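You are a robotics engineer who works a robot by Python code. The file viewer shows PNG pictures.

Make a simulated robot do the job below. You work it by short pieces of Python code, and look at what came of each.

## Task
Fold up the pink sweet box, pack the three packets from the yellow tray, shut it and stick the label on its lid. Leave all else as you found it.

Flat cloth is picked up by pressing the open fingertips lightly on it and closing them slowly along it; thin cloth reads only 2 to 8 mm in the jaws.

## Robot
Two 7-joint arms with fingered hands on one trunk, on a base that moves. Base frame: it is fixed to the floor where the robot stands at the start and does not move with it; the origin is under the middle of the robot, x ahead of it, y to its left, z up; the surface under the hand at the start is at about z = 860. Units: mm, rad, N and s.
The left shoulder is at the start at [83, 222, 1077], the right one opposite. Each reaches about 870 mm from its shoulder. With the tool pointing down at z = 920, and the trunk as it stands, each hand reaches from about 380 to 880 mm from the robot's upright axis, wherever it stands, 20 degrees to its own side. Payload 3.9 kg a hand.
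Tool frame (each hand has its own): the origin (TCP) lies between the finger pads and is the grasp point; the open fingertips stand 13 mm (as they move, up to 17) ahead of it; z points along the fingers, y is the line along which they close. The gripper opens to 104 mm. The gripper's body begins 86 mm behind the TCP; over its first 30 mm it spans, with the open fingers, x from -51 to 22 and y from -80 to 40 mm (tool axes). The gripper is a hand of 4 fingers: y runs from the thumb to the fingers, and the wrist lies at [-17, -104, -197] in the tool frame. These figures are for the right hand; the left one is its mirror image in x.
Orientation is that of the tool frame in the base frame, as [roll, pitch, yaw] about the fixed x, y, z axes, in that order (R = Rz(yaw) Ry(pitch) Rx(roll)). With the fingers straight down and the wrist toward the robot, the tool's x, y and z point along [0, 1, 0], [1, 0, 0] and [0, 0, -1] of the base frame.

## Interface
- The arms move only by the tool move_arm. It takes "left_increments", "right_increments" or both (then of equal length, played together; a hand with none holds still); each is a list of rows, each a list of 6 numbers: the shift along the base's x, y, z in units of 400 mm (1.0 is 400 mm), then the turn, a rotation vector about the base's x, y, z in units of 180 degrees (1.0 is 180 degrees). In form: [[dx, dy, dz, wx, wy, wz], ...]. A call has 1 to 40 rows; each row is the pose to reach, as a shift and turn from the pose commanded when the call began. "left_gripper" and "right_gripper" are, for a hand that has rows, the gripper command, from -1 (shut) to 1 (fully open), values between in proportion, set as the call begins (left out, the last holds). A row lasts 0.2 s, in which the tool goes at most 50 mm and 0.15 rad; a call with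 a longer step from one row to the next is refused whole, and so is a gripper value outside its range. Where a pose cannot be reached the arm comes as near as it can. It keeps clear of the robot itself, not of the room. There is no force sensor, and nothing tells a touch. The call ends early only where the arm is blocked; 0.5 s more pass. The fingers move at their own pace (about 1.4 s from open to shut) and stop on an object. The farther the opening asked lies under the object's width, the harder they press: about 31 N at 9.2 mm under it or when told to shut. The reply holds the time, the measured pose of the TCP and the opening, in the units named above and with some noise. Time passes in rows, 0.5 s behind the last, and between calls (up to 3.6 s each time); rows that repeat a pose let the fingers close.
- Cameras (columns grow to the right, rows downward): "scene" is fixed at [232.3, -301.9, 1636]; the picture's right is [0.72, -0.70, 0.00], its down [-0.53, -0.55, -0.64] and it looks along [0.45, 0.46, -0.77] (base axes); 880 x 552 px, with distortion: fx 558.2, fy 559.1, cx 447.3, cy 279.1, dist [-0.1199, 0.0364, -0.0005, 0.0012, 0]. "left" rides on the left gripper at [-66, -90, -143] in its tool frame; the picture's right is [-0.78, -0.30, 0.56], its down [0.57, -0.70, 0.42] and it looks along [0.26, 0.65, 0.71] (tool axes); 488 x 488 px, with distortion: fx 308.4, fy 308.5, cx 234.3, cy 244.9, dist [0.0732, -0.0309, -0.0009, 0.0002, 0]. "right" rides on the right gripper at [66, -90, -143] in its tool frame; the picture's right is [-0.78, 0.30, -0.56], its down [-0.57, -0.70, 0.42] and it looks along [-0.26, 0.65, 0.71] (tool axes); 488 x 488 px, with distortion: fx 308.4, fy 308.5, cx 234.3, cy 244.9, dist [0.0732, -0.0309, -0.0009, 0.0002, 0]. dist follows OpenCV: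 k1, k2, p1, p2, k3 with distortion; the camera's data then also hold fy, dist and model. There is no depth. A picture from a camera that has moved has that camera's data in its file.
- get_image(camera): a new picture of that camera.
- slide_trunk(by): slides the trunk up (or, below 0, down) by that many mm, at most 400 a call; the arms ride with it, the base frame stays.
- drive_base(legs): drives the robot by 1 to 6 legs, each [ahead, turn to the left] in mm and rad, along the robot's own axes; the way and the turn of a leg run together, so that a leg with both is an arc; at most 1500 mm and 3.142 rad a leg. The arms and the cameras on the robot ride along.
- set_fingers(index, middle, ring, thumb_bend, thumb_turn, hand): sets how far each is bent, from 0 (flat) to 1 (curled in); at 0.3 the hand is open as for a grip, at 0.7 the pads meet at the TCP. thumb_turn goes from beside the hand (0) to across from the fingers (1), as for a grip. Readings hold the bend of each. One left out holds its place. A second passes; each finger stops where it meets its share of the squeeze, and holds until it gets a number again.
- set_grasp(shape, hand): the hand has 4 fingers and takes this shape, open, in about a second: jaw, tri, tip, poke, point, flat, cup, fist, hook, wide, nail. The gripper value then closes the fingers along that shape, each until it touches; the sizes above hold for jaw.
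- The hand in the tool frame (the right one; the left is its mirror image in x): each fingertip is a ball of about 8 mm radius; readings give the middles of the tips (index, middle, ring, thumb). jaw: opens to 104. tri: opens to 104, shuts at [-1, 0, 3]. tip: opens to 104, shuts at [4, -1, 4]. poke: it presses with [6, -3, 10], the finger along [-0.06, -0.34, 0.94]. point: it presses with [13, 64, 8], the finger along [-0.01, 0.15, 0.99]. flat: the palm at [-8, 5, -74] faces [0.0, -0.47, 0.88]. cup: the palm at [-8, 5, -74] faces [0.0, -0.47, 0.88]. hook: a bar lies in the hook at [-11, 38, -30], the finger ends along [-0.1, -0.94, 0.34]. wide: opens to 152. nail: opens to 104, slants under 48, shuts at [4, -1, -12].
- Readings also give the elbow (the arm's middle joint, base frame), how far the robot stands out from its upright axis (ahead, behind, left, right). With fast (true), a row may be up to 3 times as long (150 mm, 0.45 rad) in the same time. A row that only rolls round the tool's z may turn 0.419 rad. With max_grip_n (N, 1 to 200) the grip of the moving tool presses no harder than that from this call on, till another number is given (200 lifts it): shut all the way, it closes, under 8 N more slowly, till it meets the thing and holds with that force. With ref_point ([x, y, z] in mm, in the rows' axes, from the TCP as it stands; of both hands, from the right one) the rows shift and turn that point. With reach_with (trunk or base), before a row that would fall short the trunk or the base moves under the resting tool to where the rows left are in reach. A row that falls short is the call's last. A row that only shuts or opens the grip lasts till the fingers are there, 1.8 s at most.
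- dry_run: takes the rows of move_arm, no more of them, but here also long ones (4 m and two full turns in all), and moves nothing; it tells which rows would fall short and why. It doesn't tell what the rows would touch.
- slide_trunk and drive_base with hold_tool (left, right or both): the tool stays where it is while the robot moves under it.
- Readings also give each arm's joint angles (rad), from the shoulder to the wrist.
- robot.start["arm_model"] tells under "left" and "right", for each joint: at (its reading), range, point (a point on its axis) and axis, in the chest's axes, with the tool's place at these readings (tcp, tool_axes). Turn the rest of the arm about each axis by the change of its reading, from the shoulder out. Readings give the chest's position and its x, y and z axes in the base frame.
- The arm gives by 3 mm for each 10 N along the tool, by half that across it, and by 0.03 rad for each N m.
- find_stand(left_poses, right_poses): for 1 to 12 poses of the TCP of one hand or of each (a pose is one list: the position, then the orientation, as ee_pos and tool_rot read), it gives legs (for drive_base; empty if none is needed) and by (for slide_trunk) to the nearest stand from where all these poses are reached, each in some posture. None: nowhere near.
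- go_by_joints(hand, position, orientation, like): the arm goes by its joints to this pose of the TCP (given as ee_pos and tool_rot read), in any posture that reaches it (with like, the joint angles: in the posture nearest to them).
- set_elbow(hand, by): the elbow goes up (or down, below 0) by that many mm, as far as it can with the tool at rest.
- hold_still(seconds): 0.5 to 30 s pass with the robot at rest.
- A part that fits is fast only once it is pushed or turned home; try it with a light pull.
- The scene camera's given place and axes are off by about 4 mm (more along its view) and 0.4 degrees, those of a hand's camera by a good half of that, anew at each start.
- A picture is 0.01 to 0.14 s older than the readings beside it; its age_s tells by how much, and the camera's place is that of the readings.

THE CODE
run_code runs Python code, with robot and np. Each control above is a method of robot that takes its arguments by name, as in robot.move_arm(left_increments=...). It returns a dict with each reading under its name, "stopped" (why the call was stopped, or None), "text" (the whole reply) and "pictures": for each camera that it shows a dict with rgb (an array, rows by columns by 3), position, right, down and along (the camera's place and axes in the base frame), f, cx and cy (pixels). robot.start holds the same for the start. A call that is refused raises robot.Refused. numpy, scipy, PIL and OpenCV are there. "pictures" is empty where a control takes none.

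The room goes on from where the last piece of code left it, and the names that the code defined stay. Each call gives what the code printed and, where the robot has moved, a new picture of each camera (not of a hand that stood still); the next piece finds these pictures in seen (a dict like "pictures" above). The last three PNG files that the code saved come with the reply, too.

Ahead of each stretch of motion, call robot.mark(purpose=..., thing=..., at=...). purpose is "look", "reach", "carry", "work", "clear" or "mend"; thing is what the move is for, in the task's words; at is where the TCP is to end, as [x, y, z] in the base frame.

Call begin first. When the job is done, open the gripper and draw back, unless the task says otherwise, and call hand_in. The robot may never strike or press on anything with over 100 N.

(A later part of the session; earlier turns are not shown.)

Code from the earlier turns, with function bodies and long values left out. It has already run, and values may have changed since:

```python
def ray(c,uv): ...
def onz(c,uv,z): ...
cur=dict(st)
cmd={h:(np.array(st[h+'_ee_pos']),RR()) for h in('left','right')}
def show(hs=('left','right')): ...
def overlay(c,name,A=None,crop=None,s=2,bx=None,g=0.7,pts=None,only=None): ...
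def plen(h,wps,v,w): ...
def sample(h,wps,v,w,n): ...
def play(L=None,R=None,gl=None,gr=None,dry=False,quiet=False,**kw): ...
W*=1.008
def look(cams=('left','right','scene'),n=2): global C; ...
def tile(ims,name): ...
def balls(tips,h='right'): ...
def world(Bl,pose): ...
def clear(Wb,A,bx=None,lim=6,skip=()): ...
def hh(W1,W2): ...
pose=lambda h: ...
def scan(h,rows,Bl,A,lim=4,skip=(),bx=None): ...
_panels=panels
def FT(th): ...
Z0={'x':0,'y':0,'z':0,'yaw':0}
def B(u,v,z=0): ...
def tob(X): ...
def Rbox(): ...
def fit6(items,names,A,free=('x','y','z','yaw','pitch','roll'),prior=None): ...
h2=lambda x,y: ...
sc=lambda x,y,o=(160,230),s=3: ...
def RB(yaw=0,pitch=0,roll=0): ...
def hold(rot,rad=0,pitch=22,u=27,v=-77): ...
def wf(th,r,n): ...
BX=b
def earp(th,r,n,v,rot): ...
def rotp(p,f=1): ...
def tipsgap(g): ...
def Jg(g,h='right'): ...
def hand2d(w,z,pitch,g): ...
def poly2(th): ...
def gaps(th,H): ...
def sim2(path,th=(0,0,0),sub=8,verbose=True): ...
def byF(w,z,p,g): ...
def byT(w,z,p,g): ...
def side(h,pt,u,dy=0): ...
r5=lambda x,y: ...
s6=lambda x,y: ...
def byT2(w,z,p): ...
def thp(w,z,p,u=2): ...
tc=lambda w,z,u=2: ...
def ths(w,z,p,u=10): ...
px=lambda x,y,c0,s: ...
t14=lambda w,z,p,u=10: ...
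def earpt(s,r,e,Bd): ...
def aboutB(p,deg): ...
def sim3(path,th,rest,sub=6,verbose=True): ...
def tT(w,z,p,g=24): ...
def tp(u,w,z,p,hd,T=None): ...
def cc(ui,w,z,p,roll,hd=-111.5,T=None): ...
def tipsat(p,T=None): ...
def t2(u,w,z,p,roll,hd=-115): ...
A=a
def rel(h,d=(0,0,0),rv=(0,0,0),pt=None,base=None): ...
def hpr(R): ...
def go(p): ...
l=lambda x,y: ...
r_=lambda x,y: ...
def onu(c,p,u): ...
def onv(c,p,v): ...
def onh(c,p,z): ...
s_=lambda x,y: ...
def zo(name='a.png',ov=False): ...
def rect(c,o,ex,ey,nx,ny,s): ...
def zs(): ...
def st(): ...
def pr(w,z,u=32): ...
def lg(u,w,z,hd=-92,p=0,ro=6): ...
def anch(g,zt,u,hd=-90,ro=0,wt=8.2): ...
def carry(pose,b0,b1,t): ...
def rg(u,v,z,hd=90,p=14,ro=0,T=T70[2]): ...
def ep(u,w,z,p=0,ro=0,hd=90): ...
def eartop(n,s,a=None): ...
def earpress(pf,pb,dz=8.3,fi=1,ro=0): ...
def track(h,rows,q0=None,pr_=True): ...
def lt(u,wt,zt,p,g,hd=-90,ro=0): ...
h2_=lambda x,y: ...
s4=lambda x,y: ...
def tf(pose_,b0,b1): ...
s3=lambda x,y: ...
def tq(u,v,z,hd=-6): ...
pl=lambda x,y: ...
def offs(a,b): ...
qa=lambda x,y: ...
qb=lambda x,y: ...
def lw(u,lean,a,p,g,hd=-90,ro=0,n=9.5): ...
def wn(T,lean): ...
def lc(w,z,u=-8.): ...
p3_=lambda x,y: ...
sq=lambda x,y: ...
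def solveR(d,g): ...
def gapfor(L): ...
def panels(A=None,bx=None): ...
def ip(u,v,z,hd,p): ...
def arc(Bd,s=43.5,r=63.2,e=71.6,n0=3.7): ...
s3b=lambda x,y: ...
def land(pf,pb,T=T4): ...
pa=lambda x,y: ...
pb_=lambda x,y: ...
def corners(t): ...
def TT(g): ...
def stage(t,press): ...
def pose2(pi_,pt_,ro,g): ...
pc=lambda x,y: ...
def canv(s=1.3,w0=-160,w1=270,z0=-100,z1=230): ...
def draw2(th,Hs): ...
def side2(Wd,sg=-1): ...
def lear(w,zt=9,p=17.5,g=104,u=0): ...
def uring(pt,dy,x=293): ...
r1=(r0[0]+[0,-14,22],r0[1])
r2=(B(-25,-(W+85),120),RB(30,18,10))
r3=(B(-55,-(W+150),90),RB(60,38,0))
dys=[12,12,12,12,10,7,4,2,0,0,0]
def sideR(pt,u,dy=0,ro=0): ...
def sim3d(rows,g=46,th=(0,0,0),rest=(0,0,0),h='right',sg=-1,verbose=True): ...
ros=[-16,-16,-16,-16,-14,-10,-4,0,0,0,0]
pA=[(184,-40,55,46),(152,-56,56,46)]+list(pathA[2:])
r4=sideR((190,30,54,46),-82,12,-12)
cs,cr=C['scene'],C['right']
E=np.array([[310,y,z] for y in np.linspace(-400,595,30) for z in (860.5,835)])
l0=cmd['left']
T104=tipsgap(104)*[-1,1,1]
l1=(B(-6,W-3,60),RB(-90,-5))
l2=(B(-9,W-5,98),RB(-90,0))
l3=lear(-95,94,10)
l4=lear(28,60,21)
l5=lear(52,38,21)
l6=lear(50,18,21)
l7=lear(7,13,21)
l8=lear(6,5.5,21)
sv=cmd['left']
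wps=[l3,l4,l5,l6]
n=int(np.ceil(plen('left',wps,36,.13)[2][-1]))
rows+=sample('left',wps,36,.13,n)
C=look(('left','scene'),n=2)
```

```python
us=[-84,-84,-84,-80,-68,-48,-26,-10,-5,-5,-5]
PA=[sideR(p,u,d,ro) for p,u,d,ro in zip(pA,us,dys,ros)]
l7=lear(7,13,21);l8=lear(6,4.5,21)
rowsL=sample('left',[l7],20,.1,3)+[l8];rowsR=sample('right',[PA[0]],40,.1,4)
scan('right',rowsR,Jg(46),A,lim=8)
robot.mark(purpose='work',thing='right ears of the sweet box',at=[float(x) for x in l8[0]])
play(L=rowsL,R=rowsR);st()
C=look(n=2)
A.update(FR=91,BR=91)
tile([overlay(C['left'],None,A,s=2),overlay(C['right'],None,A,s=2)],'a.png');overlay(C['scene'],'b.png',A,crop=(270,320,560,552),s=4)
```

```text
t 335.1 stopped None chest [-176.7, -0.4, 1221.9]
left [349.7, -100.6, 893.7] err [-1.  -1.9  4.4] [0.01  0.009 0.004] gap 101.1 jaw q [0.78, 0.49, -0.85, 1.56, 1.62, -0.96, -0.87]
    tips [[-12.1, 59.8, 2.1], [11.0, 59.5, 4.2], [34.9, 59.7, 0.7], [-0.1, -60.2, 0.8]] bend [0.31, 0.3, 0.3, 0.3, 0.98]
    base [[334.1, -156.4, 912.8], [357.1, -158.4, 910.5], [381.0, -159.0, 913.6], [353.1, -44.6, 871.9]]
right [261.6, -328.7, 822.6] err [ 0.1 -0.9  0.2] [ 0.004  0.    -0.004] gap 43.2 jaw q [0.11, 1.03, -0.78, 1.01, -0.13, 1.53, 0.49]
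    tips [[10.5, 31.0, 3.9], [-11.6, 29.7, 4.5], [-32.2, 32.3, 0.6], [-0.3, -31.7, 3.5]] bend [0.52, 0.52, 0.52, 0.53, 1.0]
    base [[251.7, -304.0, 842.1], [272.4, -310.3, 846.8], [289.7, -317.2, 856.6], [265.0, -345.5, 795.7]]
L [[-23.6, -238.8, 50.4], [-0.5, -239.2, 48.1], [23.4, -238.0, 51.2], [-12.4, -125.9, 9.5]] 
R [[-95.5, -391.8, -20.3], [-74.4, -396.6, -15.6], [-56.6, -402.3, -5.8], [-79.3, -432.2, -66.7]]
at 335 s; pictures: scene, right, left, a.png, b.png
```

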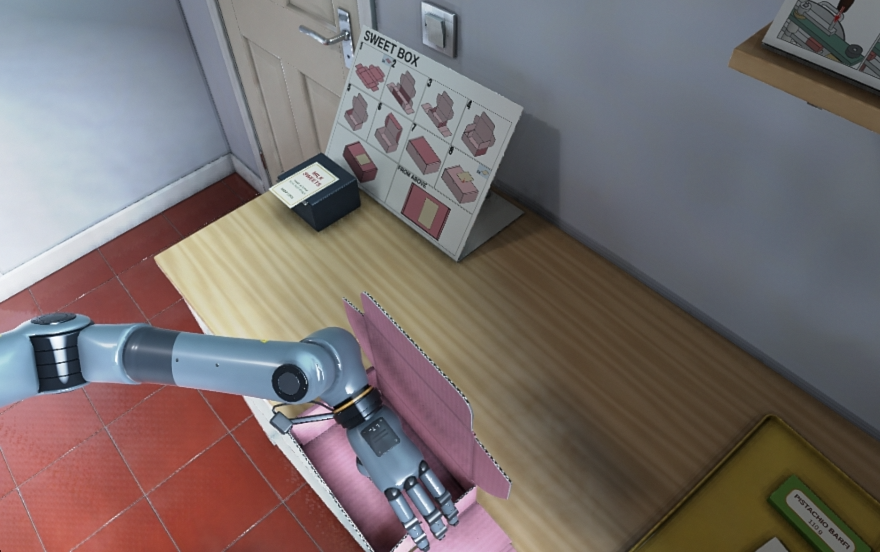

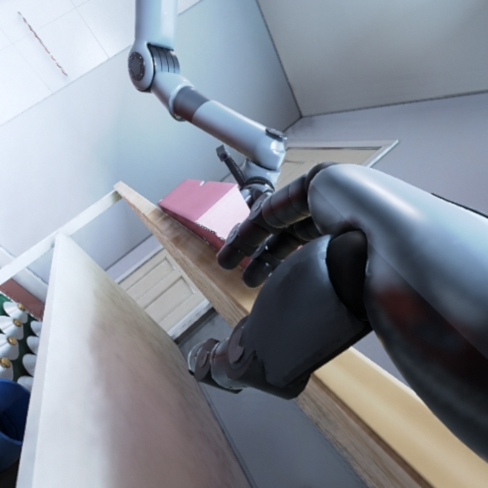

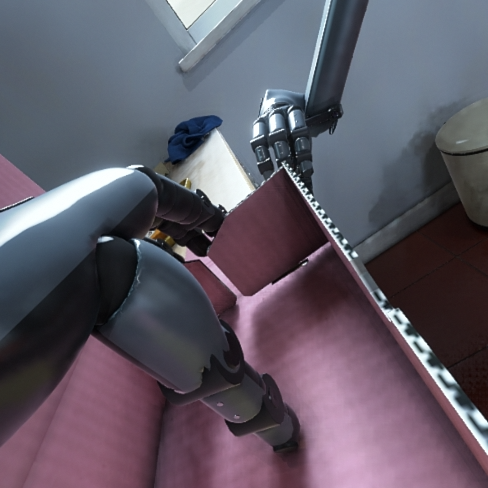

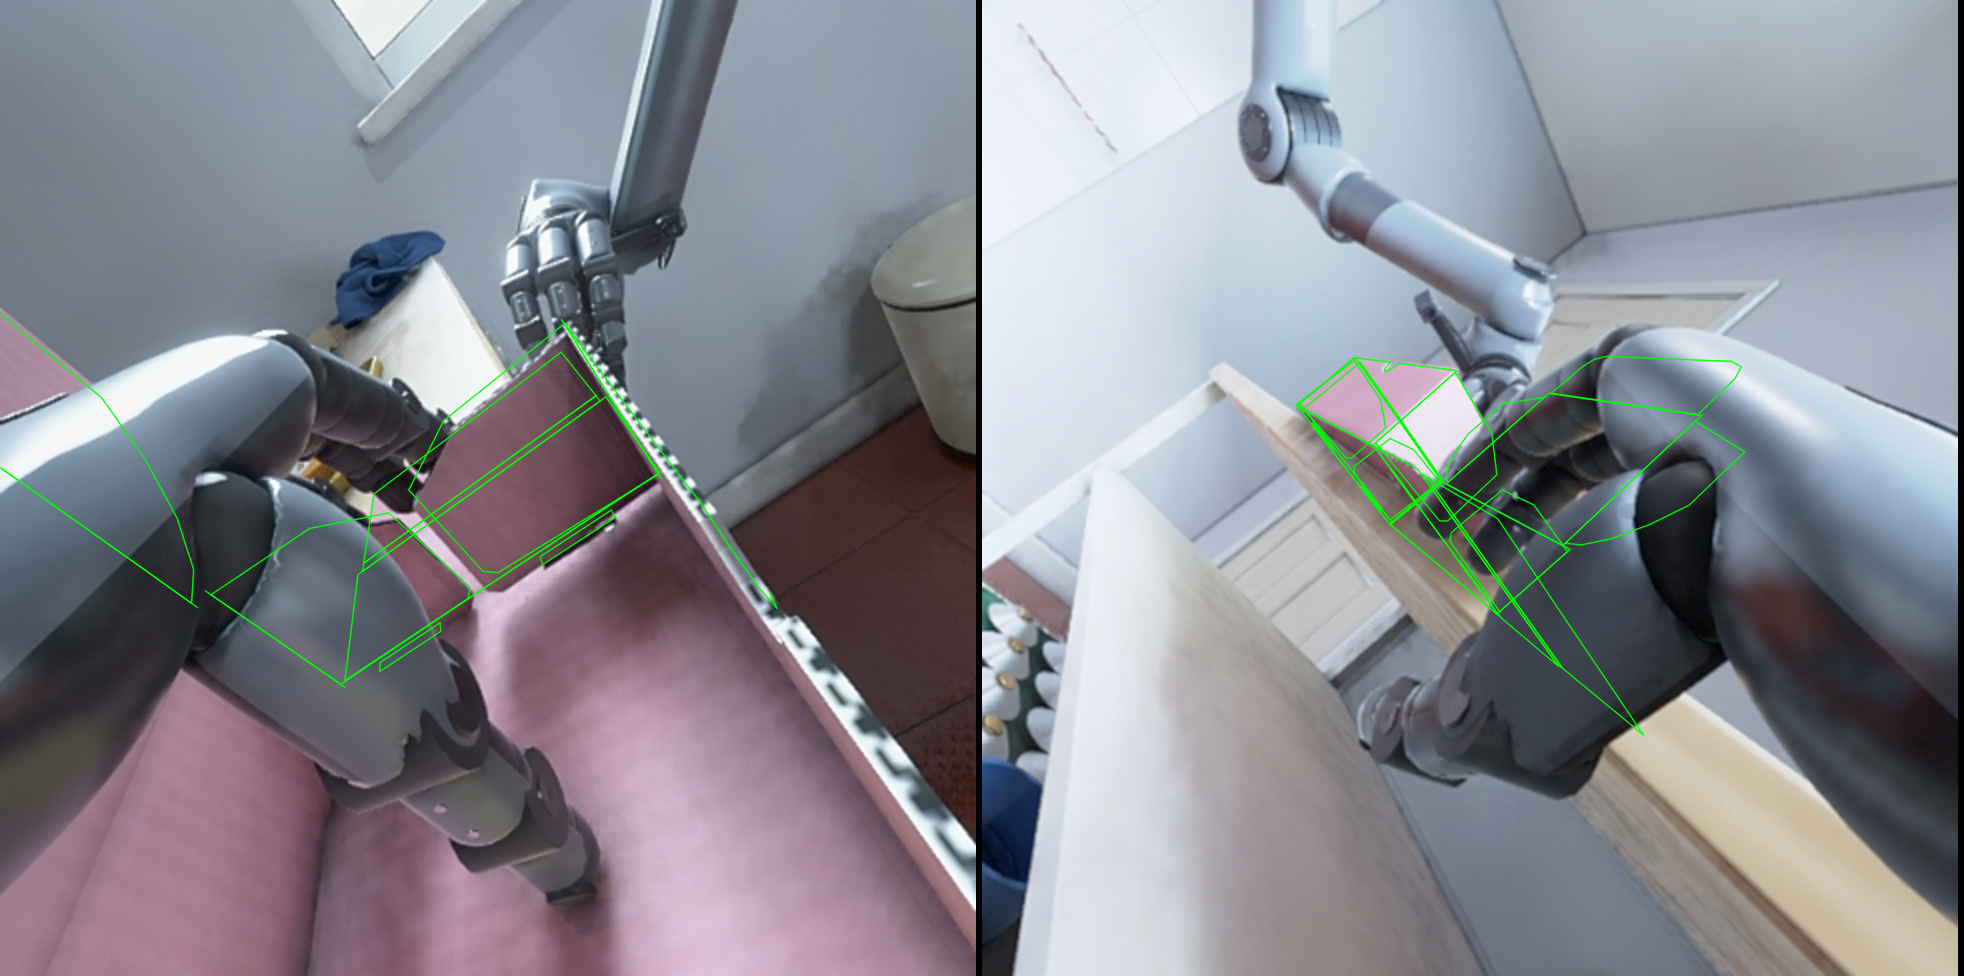

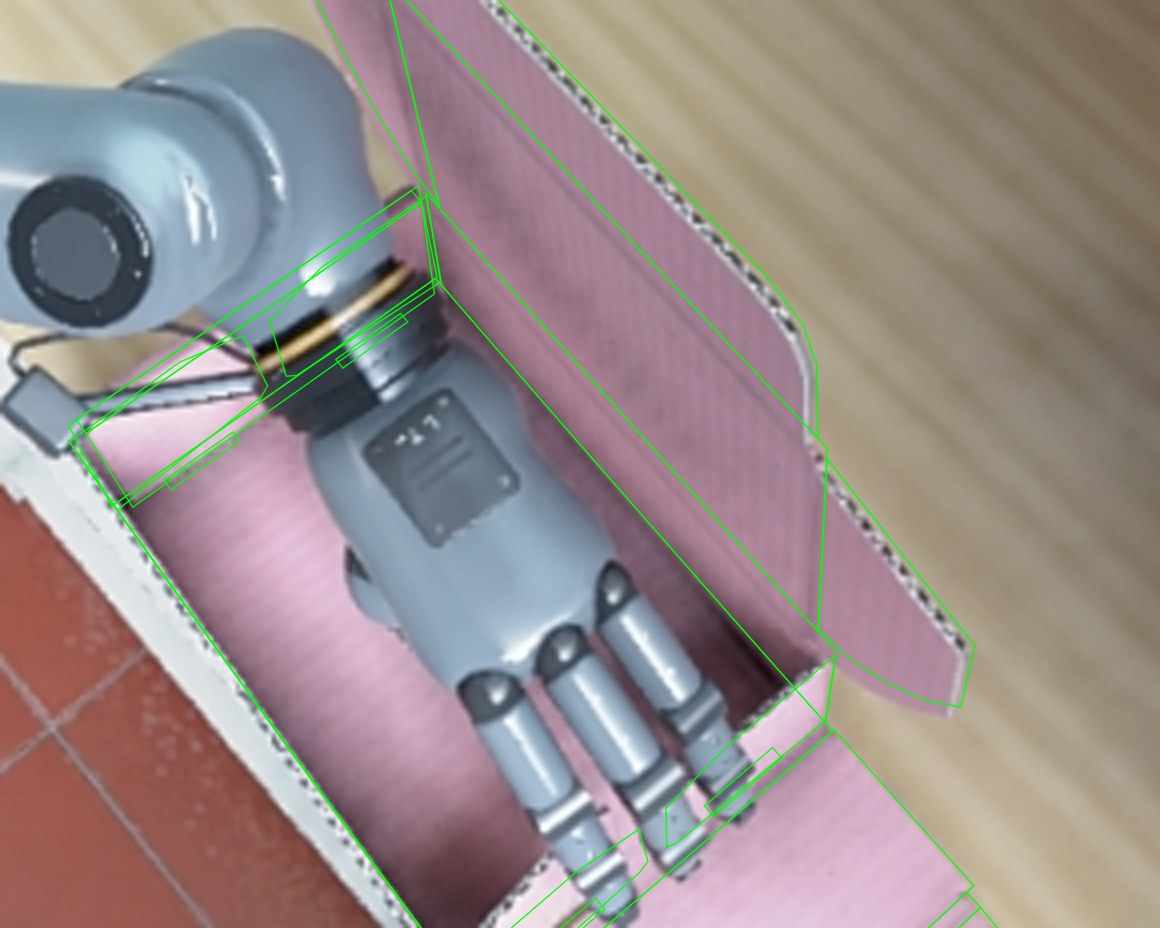

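```python
wps=PA[1:7];n=int(np.ceil(plen('right',wps,20,.1)[2][-1]));rows=sample('right',wps,20,.1,n);print(n)
res=sim3d(sample('right',wps,20,.1,4*n),verbose=4)
robot.mark(purpose='work',thing='right side wall of the sweet box',at=[float(x) for x in PA[6][0]])
play(R=rows);st()
C=look(n=2)
A.update(FR=95,BR=95,R1=res[-1][0],R2=res[-1][1],R3=res[-1][2])
tile([overlay(C['left'],None,A,s=2),overlay(C['right'],None,A,s=2)],'a.png');overlay(C['scene'],'b.png',A,crop=(270,320,560,552),s=4)
```

```text
11
0 [[ -84. -295.  -42.]] [0. 0. 0.] {} table ringT 12.0
4 [[ -84. -279.  -50.]] [0. 0. 0.] {} table ringT 11.0
8 [[ -84. -266.  -51.]] [3. 2. 2.] {'ring1': (0.03, 0)} table ringT 10.2
12 [[ -84. -261.  -33.]] [9. 5. 4.] {'ring1': (0.1, 0)} table ringT 10.0
16 [[ -82. -254.  -16.]] [14.  8.  7.] {'ring1': (0.13, 0)} table ringT 17.0
20 [[ -80. -246.    0.]] [18. 10.  9.] {'ring1': (0.18, 0)} table thumbT 29.5
24 [[ -74. -237.   14.]] [26. 11. 10.] {'middle2': (0.3, 6)} table thumbT 22.9
28 [[ -67. -226.   28.]] [33. 14. 12.] {'middle2': (0.38, 0)} table thumbT 15.4
32 [[ -57. -215.   38.]] [39. 17. 14.] {'middle2': (0.47, 0)} table thumbT 9.4
36 [[ -47. -204.   47.]] [44. 20. 17.] {'middle2': (0.54, 0)} table thumbT 13.1
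40 [[ -35. -192.   55.]] [54. 16. 12.] {'indexT': (0.7, 0), 'middle2': (0.09, 0)} table thumbT 19.8
t 338.0 stopped None chest [-177.4, -0.1, 1222.1]
right [327.6, -213.7, 924.4] err [0.1 1.6 1.9] [ 0.006  0.002 -0.005] gap 45.5 jaw q [0.32, 1.04, -0.82, 1.26, -0.14, 1.34, 0.92]
    tips [[10.5, 31.0, 3.9], [-10.3, 31.2, 4.2], [-32.2, 32.3, 0.6], [-0.3, -31.7, 3.5]] bend [0.52, 0.52, 0.52, 0.53, 1.0]
    base [[318.4, -192.6, 948.0], [339.0, -195.2, 949.4], [360.1, -200.8, 953.7], [327.8, -227.6, 895.7]]
L [[-22.6, -234.1, 48.4], [0.8, -235.3, 47.4], [24.7, -234.2, 50.6], [-10.5, -122.2, 10.6]] 
R [[-36.6, -275.9, 85.6], [-15.9, -277.1, 87.0], [5.5, -281.2, 91.3], [-24.8, -310.2, 33.3]]
at 339 s; pictures: scene, right, left, a.png, b.png
```

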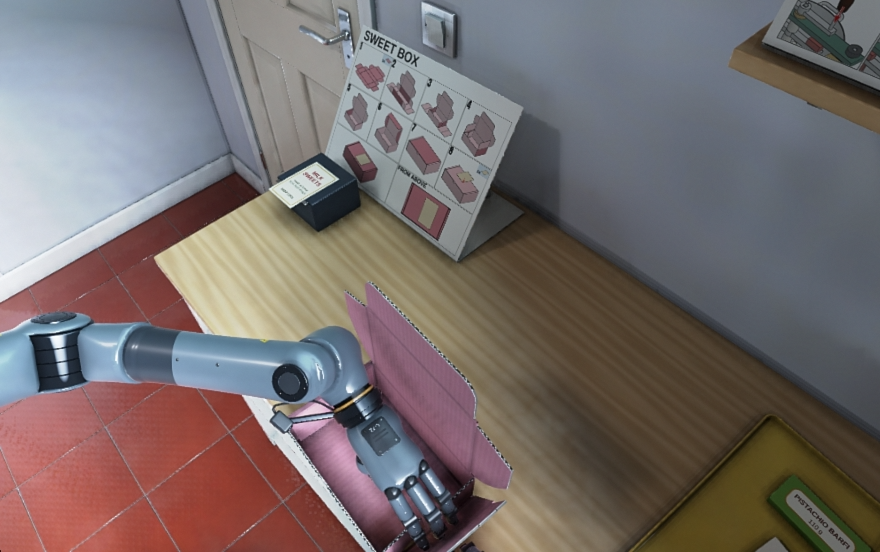

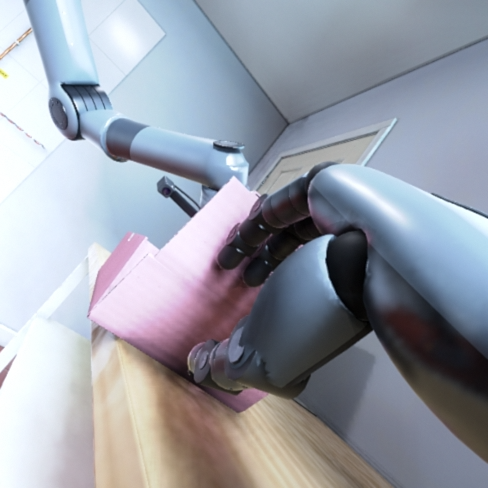

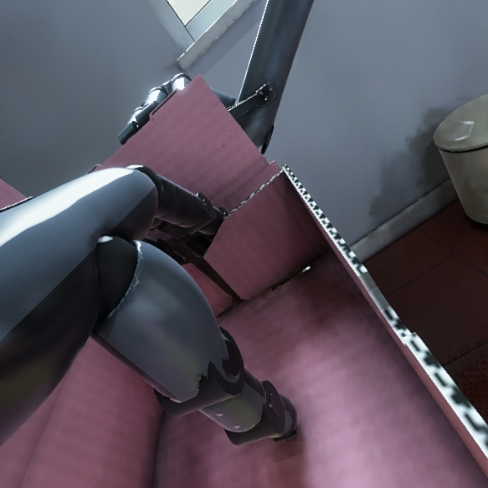

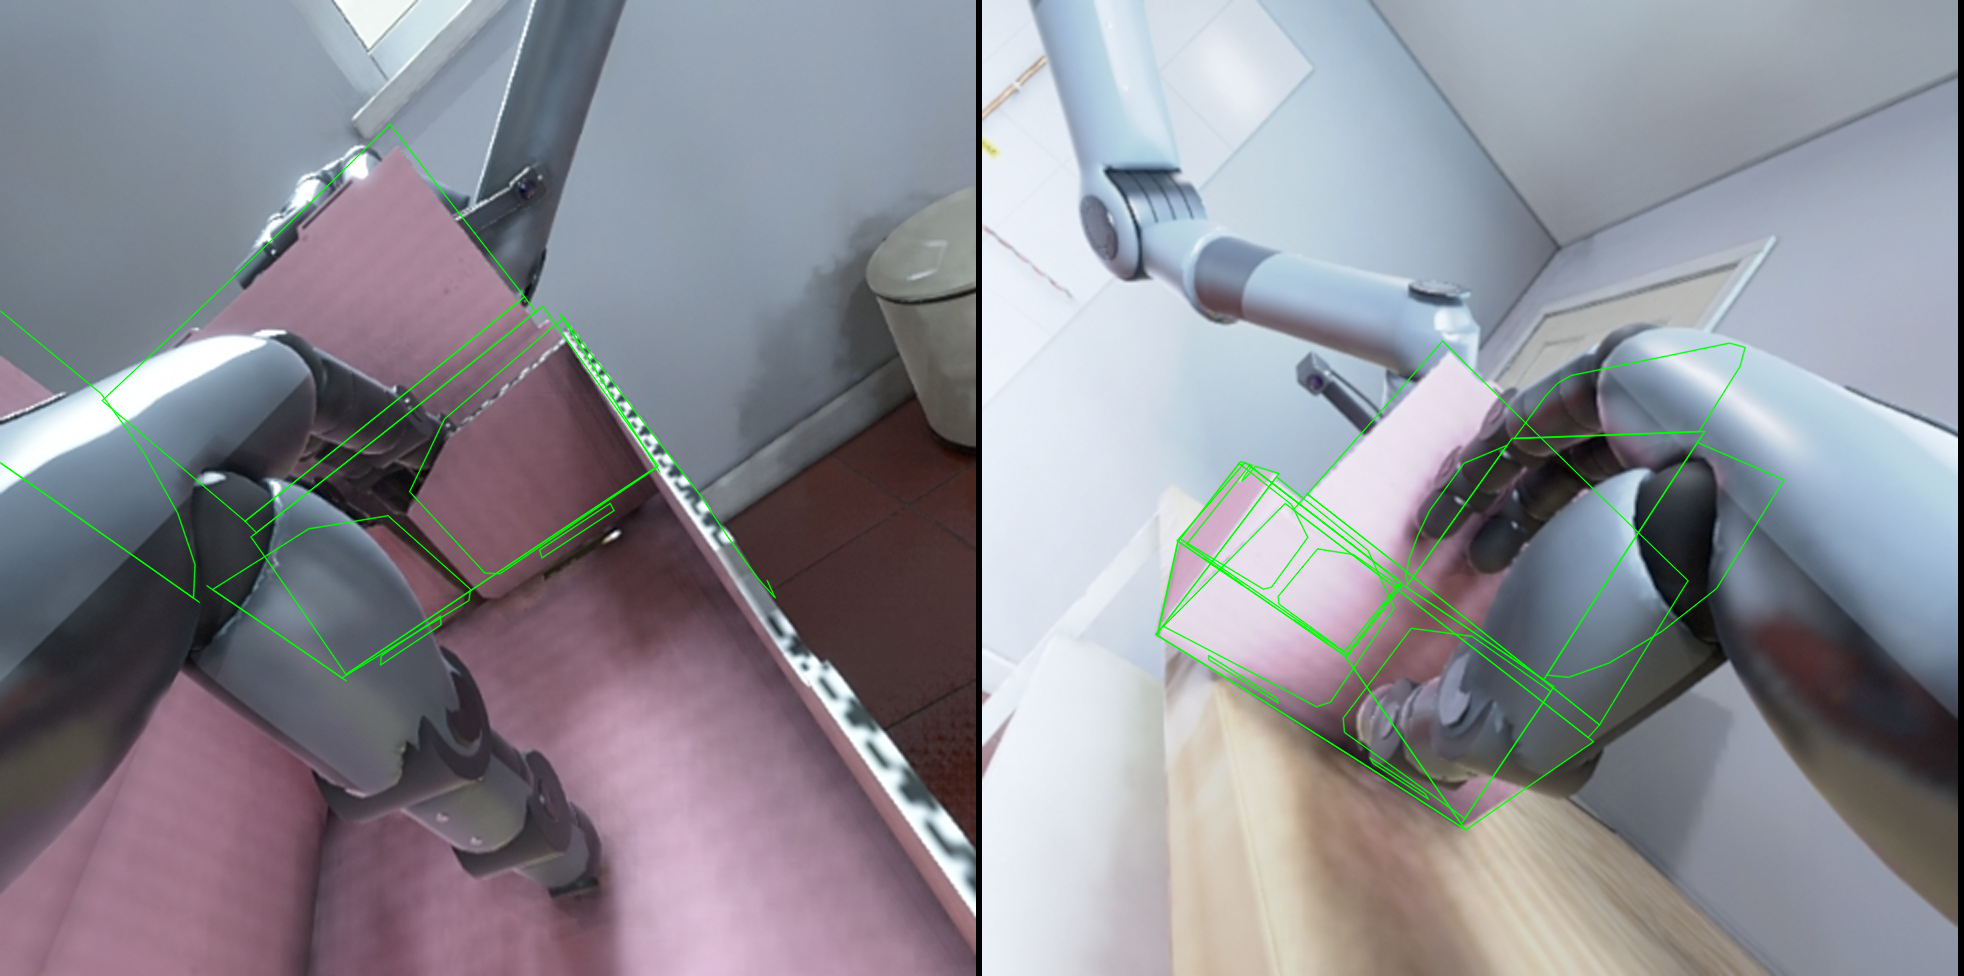

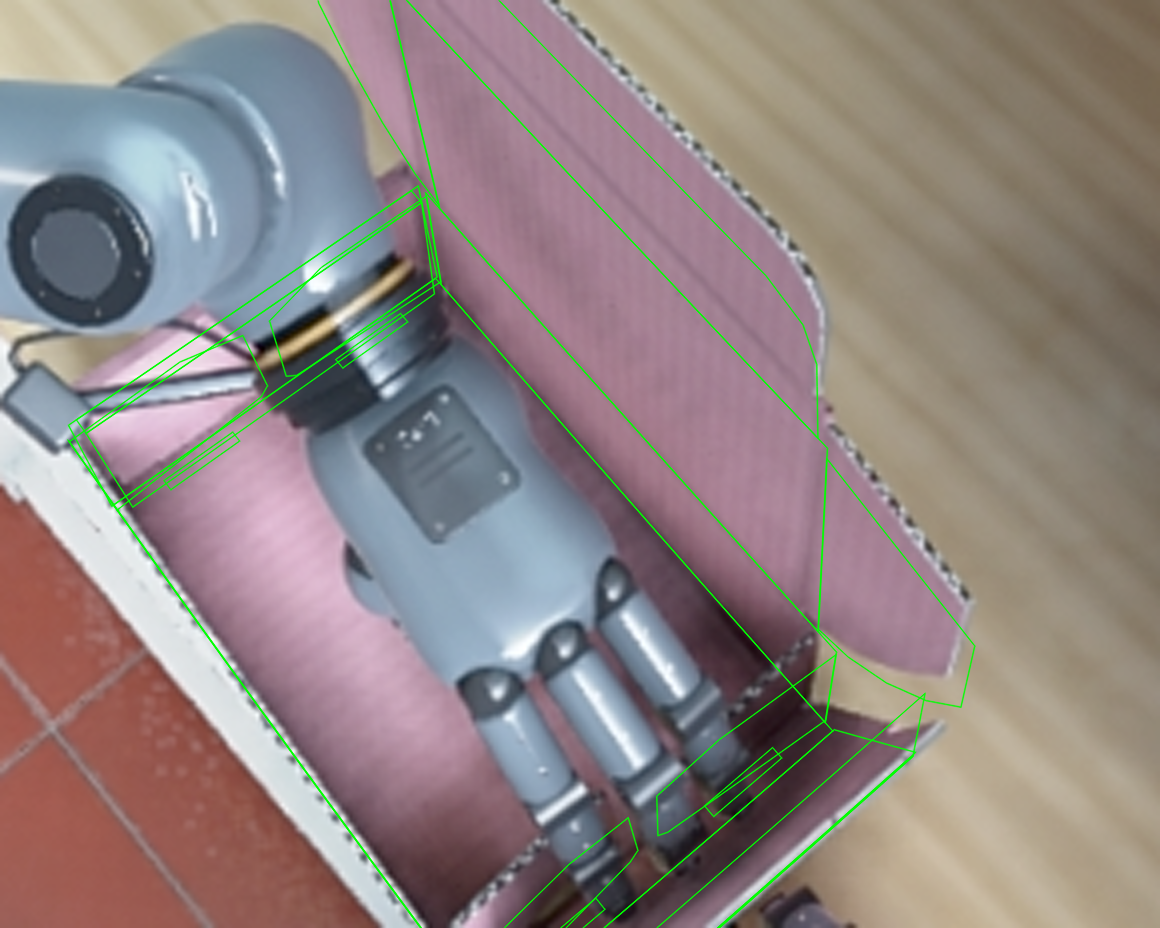

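```python
show()
tile([overlay(C['left'],None,None,crop=(150,60,350,320),s=4),overlay(C['right'],None,None,crop=(70,160,310,430),s=4)],'a.png')
overlay(C['scene'],'b.png',None,crop=(380,440,540,552),s=9)
o=_panels(A,Z0)
for k in ['R1','R2','R3','DR','lid','tuck']: print(k,np.round(o[k],1).tolist())
```

```text
t 338.0 stopped None chest [-177.4, -0.1, 1222.1]
left [351.4, -96.6, 893.7] err [0.7 2.1 4.4] [0.021 0.007 0.002] gap 96.0 jaw q [0.79, 0.49, -0.86, 1.56, 1.62, -0.96, -0.86]
    tips [[-12.4, 58.6, 3.0], [11.0, 59.5, 4.2], [34.9, 59.7, 0.7], [0.2, -59.4, 0.6]] bend [0.3, 0.3, 0.3, 0.36, 0.97]
    base [[335.3, -151.8, 910.8], [358.6, -154.6, 909.8], [382.5, -155.3, 913.0], [355.2, -41.0, 873.0]]
right [327.6, -213.7, 924.4] err [0.1 1.6 1.9] [ 0.006  0.002 -0.005] gap 45.5 jaw q [0.32, 1.04, -0.82, 1.26, -0.14, 1.34, 0.92]
    tips [[10.5, 31.0, 3.9], [-10.3, 31.2, 4.2], [-32.2, 32.3, 0.6], [-0.3, -31.7, 3.5]] bend [0.52, 0.52, 0.52, 0.53, 1.0]
    base [[318.4, -192.6, 948.0], [339.0, -195.2, 949.4], [360.1, -200.8, 953.7], [327.8, -227.6, 895.7]]
R1 [[-74.4, -115.4, 0.0], [-74.4, -150.0, 59.7], [74.4, -150.0, 59.7], [74.4, -115.4, 0.0]]
R2 [[-71.2, -150.0, 59.7], [-71.2, -151.5, 66.0], [71.2, -151.5, 66.0], [71.2, -150.0, 59.7]]
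R3 [[-71.2, -151.5, 66.0], [-68.7, -152.3, 132.5], [68.7, -152.3, 132.5], [71.2, -151.5, 66.0]]
DR [[74.8, -102.8, 71.0], [74.7, -116.8, 75.5], [74.3, -133.8, 89.5], [73.8, -149.8, 110.5], [73.2, -162.3, 134.5], [71.8, -162.3, 187.4], [71.3, -102.8, 207.4]]
lid [[74.9, -102.8, 68.5], [74.9, 102.8, 68.5], [71.1, 102.8, 214.4], [71.1, -102.8, 214.4]]
tuck [[71.1, -99.0, 214.4], [71.1, 99.0, 214.4], [70.0, 97.5, 257.4], [69.6, 92.0, 271.4], [69.4, 78.0, 277.4], [69.4, -78.0, 277.4], [69.6, -92.0, 271.4], [70.0, -97.5, 257.4]]
at 339 s; pictures: a.png, b.png
```

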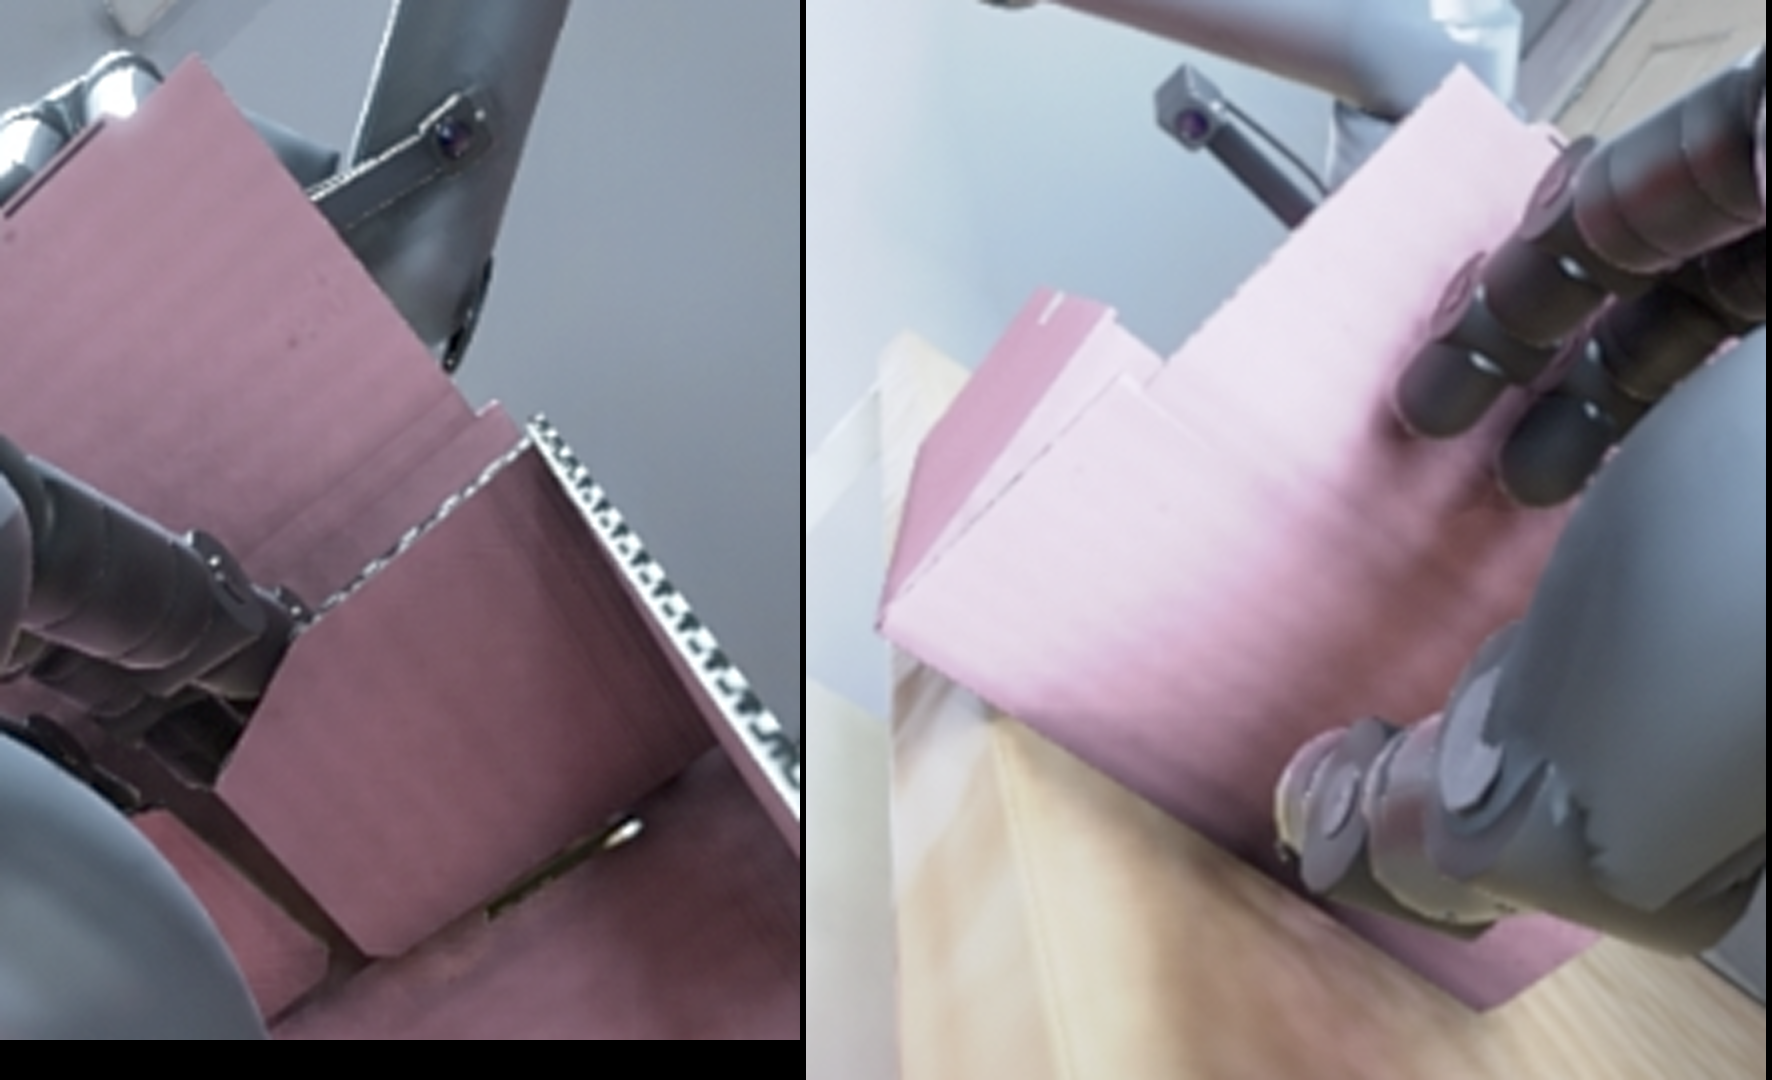

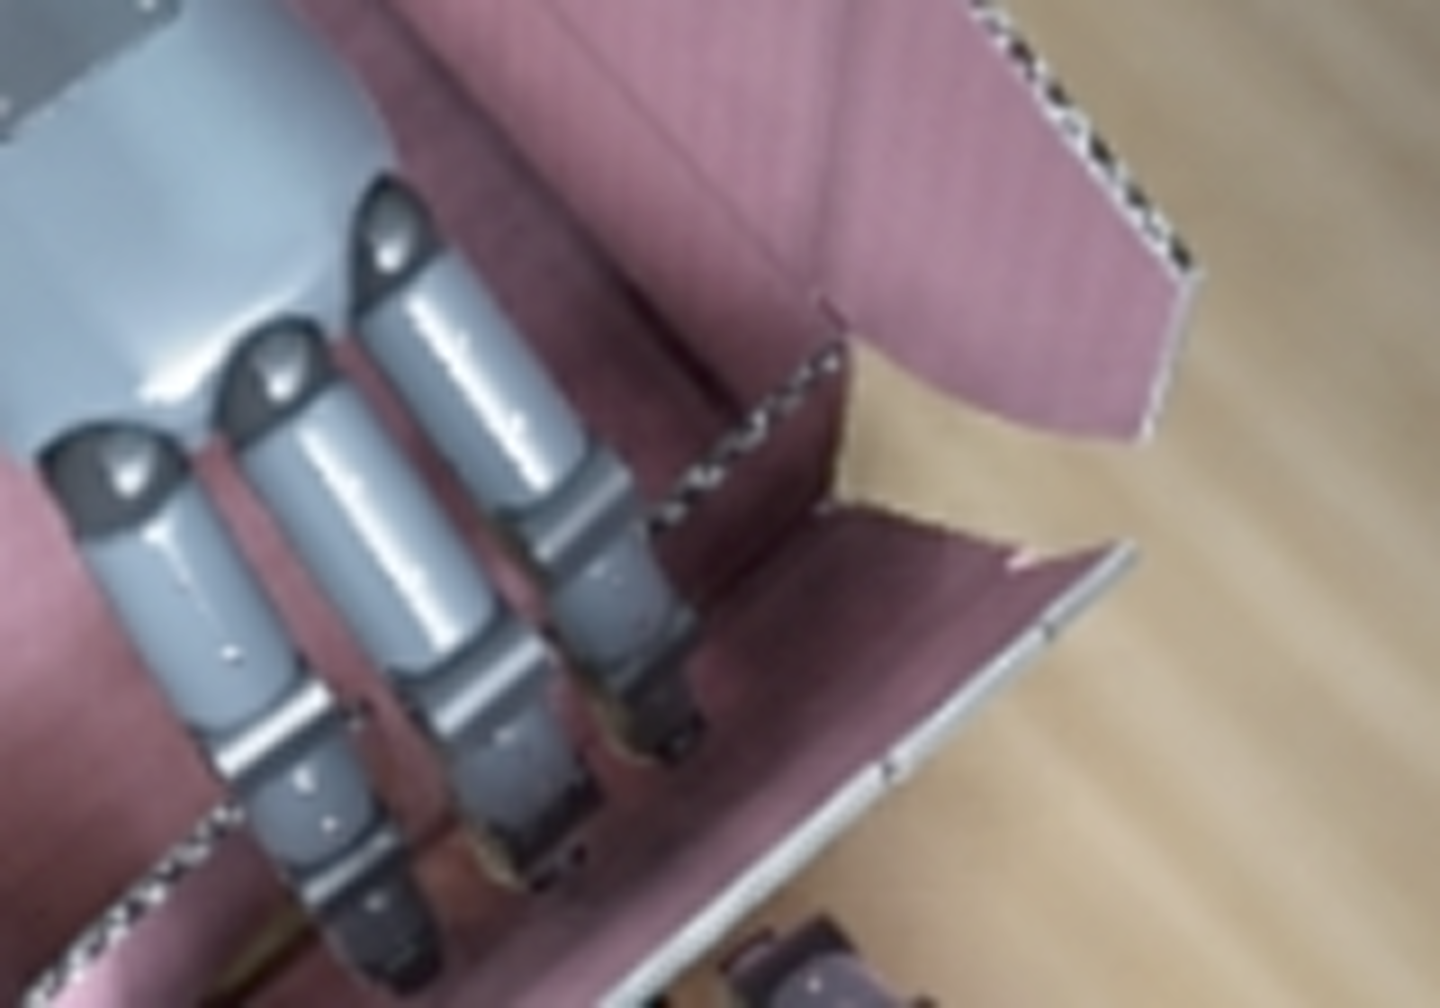

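```python
cl,cr,cs=C['left'],C['right'],C['scene']
fl=lambda x,y:px(x,y,(150,60),4);fr=lambda x,y:px(x-806,y,(70,160),4);fs=lambda x,y:px(x,y,(380,440),9)
it=[(cl,'R3',1,fl(195,55)),(cl,'R1',1,fl(497,403)),(cl,'F',8,fl(537,420)),(cl,'slotR-1',3,fl(643,832)),(cl,'slotR-1',0,fl(490,920)),(cl,'FR',3,fl(217,790)),(cl,'FR',4,fl(300,632)),
(cr,'R3',1,fr(1462,64)),(cr,'R1',1,fr(1120,375)),(cr,'R1',0,fr(882,628)),(cr,'R1',3,fr(1483,1008)),(cr,'F',8,fr(1112,310)),
(cs,'B',3,fs(845,332)),(cs,'R1',3,fs(835,503)),(cs,'R3',2,fs(1130,548)),(cs,'R1',2,fs(1030,550)),(cs,'DR',4,fs(1145,440)),(cs,'DR',5,fs(1195,272))]
a,b=fit6(it,['F','B','lid','FR','R1','R2','R3'],A,prior={'R2':(18,10)})
a,b=fit6(it,['F','B','lid','FR','R1','R2','R3'],A,free=('x','y','yaw'),prior={'R2':(18,10)})
```

```text
{'F': 85.7, 'B': 90.2, 'lid': -2.5, 'FR': 97.5, 'R1': 60.0, 'R2': 19.0, 'R3': -7.9} {'x': 368.8, 'y': -24.7, 'z': 861.4, 'yaw': -3.9, 'pitch': -0.1, 'roll': 0.3} res [1.8 0.9 0.8 1.2 1.  0.4 1.6 0.8 1.6 0.9 2.3 1.2 0.4 1.7 2.8 0.3 0.6 0.5]
{'F': 85.6, 'B': 90.3, 'lid': -2.8, 'FR': 98.9, 'R1': 57.1, 'R2': 19.8, 'R3': -4.0} {'x': 369.7, 'y': -23.9, 'z': 862.4, 'yaw': -4.5, 'pitch': 0.0, 'roll': 0.0} res [3.6 1.2 1.9 1.9 0.8 1.2 2.6 1.6 1.2 3.4 3.5 1.2 0.3 1.5 2.7 2.2 1.6 1. ]
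at 339 s; pictures: none, as the robot has not moved
```

```python
it+= [(cs,'FR',4,fs(235,815))]
BX.update(x=369.0,y=-24.5,yaw=-4.1);A.update(F=86,B=90,lid=-2.5,FR=96,BR=93,R1=59,R2=8,R3=6)
SL=world(balls(np.array(cur['left_fingertips'])*[-1,1,1],'left'),pose('left'))
print(clear(SL,A,lim=12));st()
tile([overlay(C['left'],None,A,crop=(150,60,350,320),s=4),overlay(C['right'],None,A,crop=(70,160,310,430),s=4)],'a.png')
overlay(C['scene'],'b.png',A,crop=(270,390,540,552),s=7,pts=SL[0][:,:3])
```

```text
{'base': ('thumbT', 1.2), 'FR': ('index1', -2.5), 'BR': ('ring1', 5.7), 'R1': ('middleT', 2.2), 'R2': ('middle2', 10.1), 'table': ('thumbT', 4.6)}
L [[-24.5, -244.8, 48.4], [-1.1, -245.9, 47.4], [22.9, -244.9, 50.6], [-12.6, -132.9, 10.6]] 
R [[-38.4, -286.6, 85.6], [-17.7, -287.8, 87.0], [3.7, -291.9, 91.3], [-26.5, -320.9, 33.3]]
at 339 s; pictures: a.png, b.png
```

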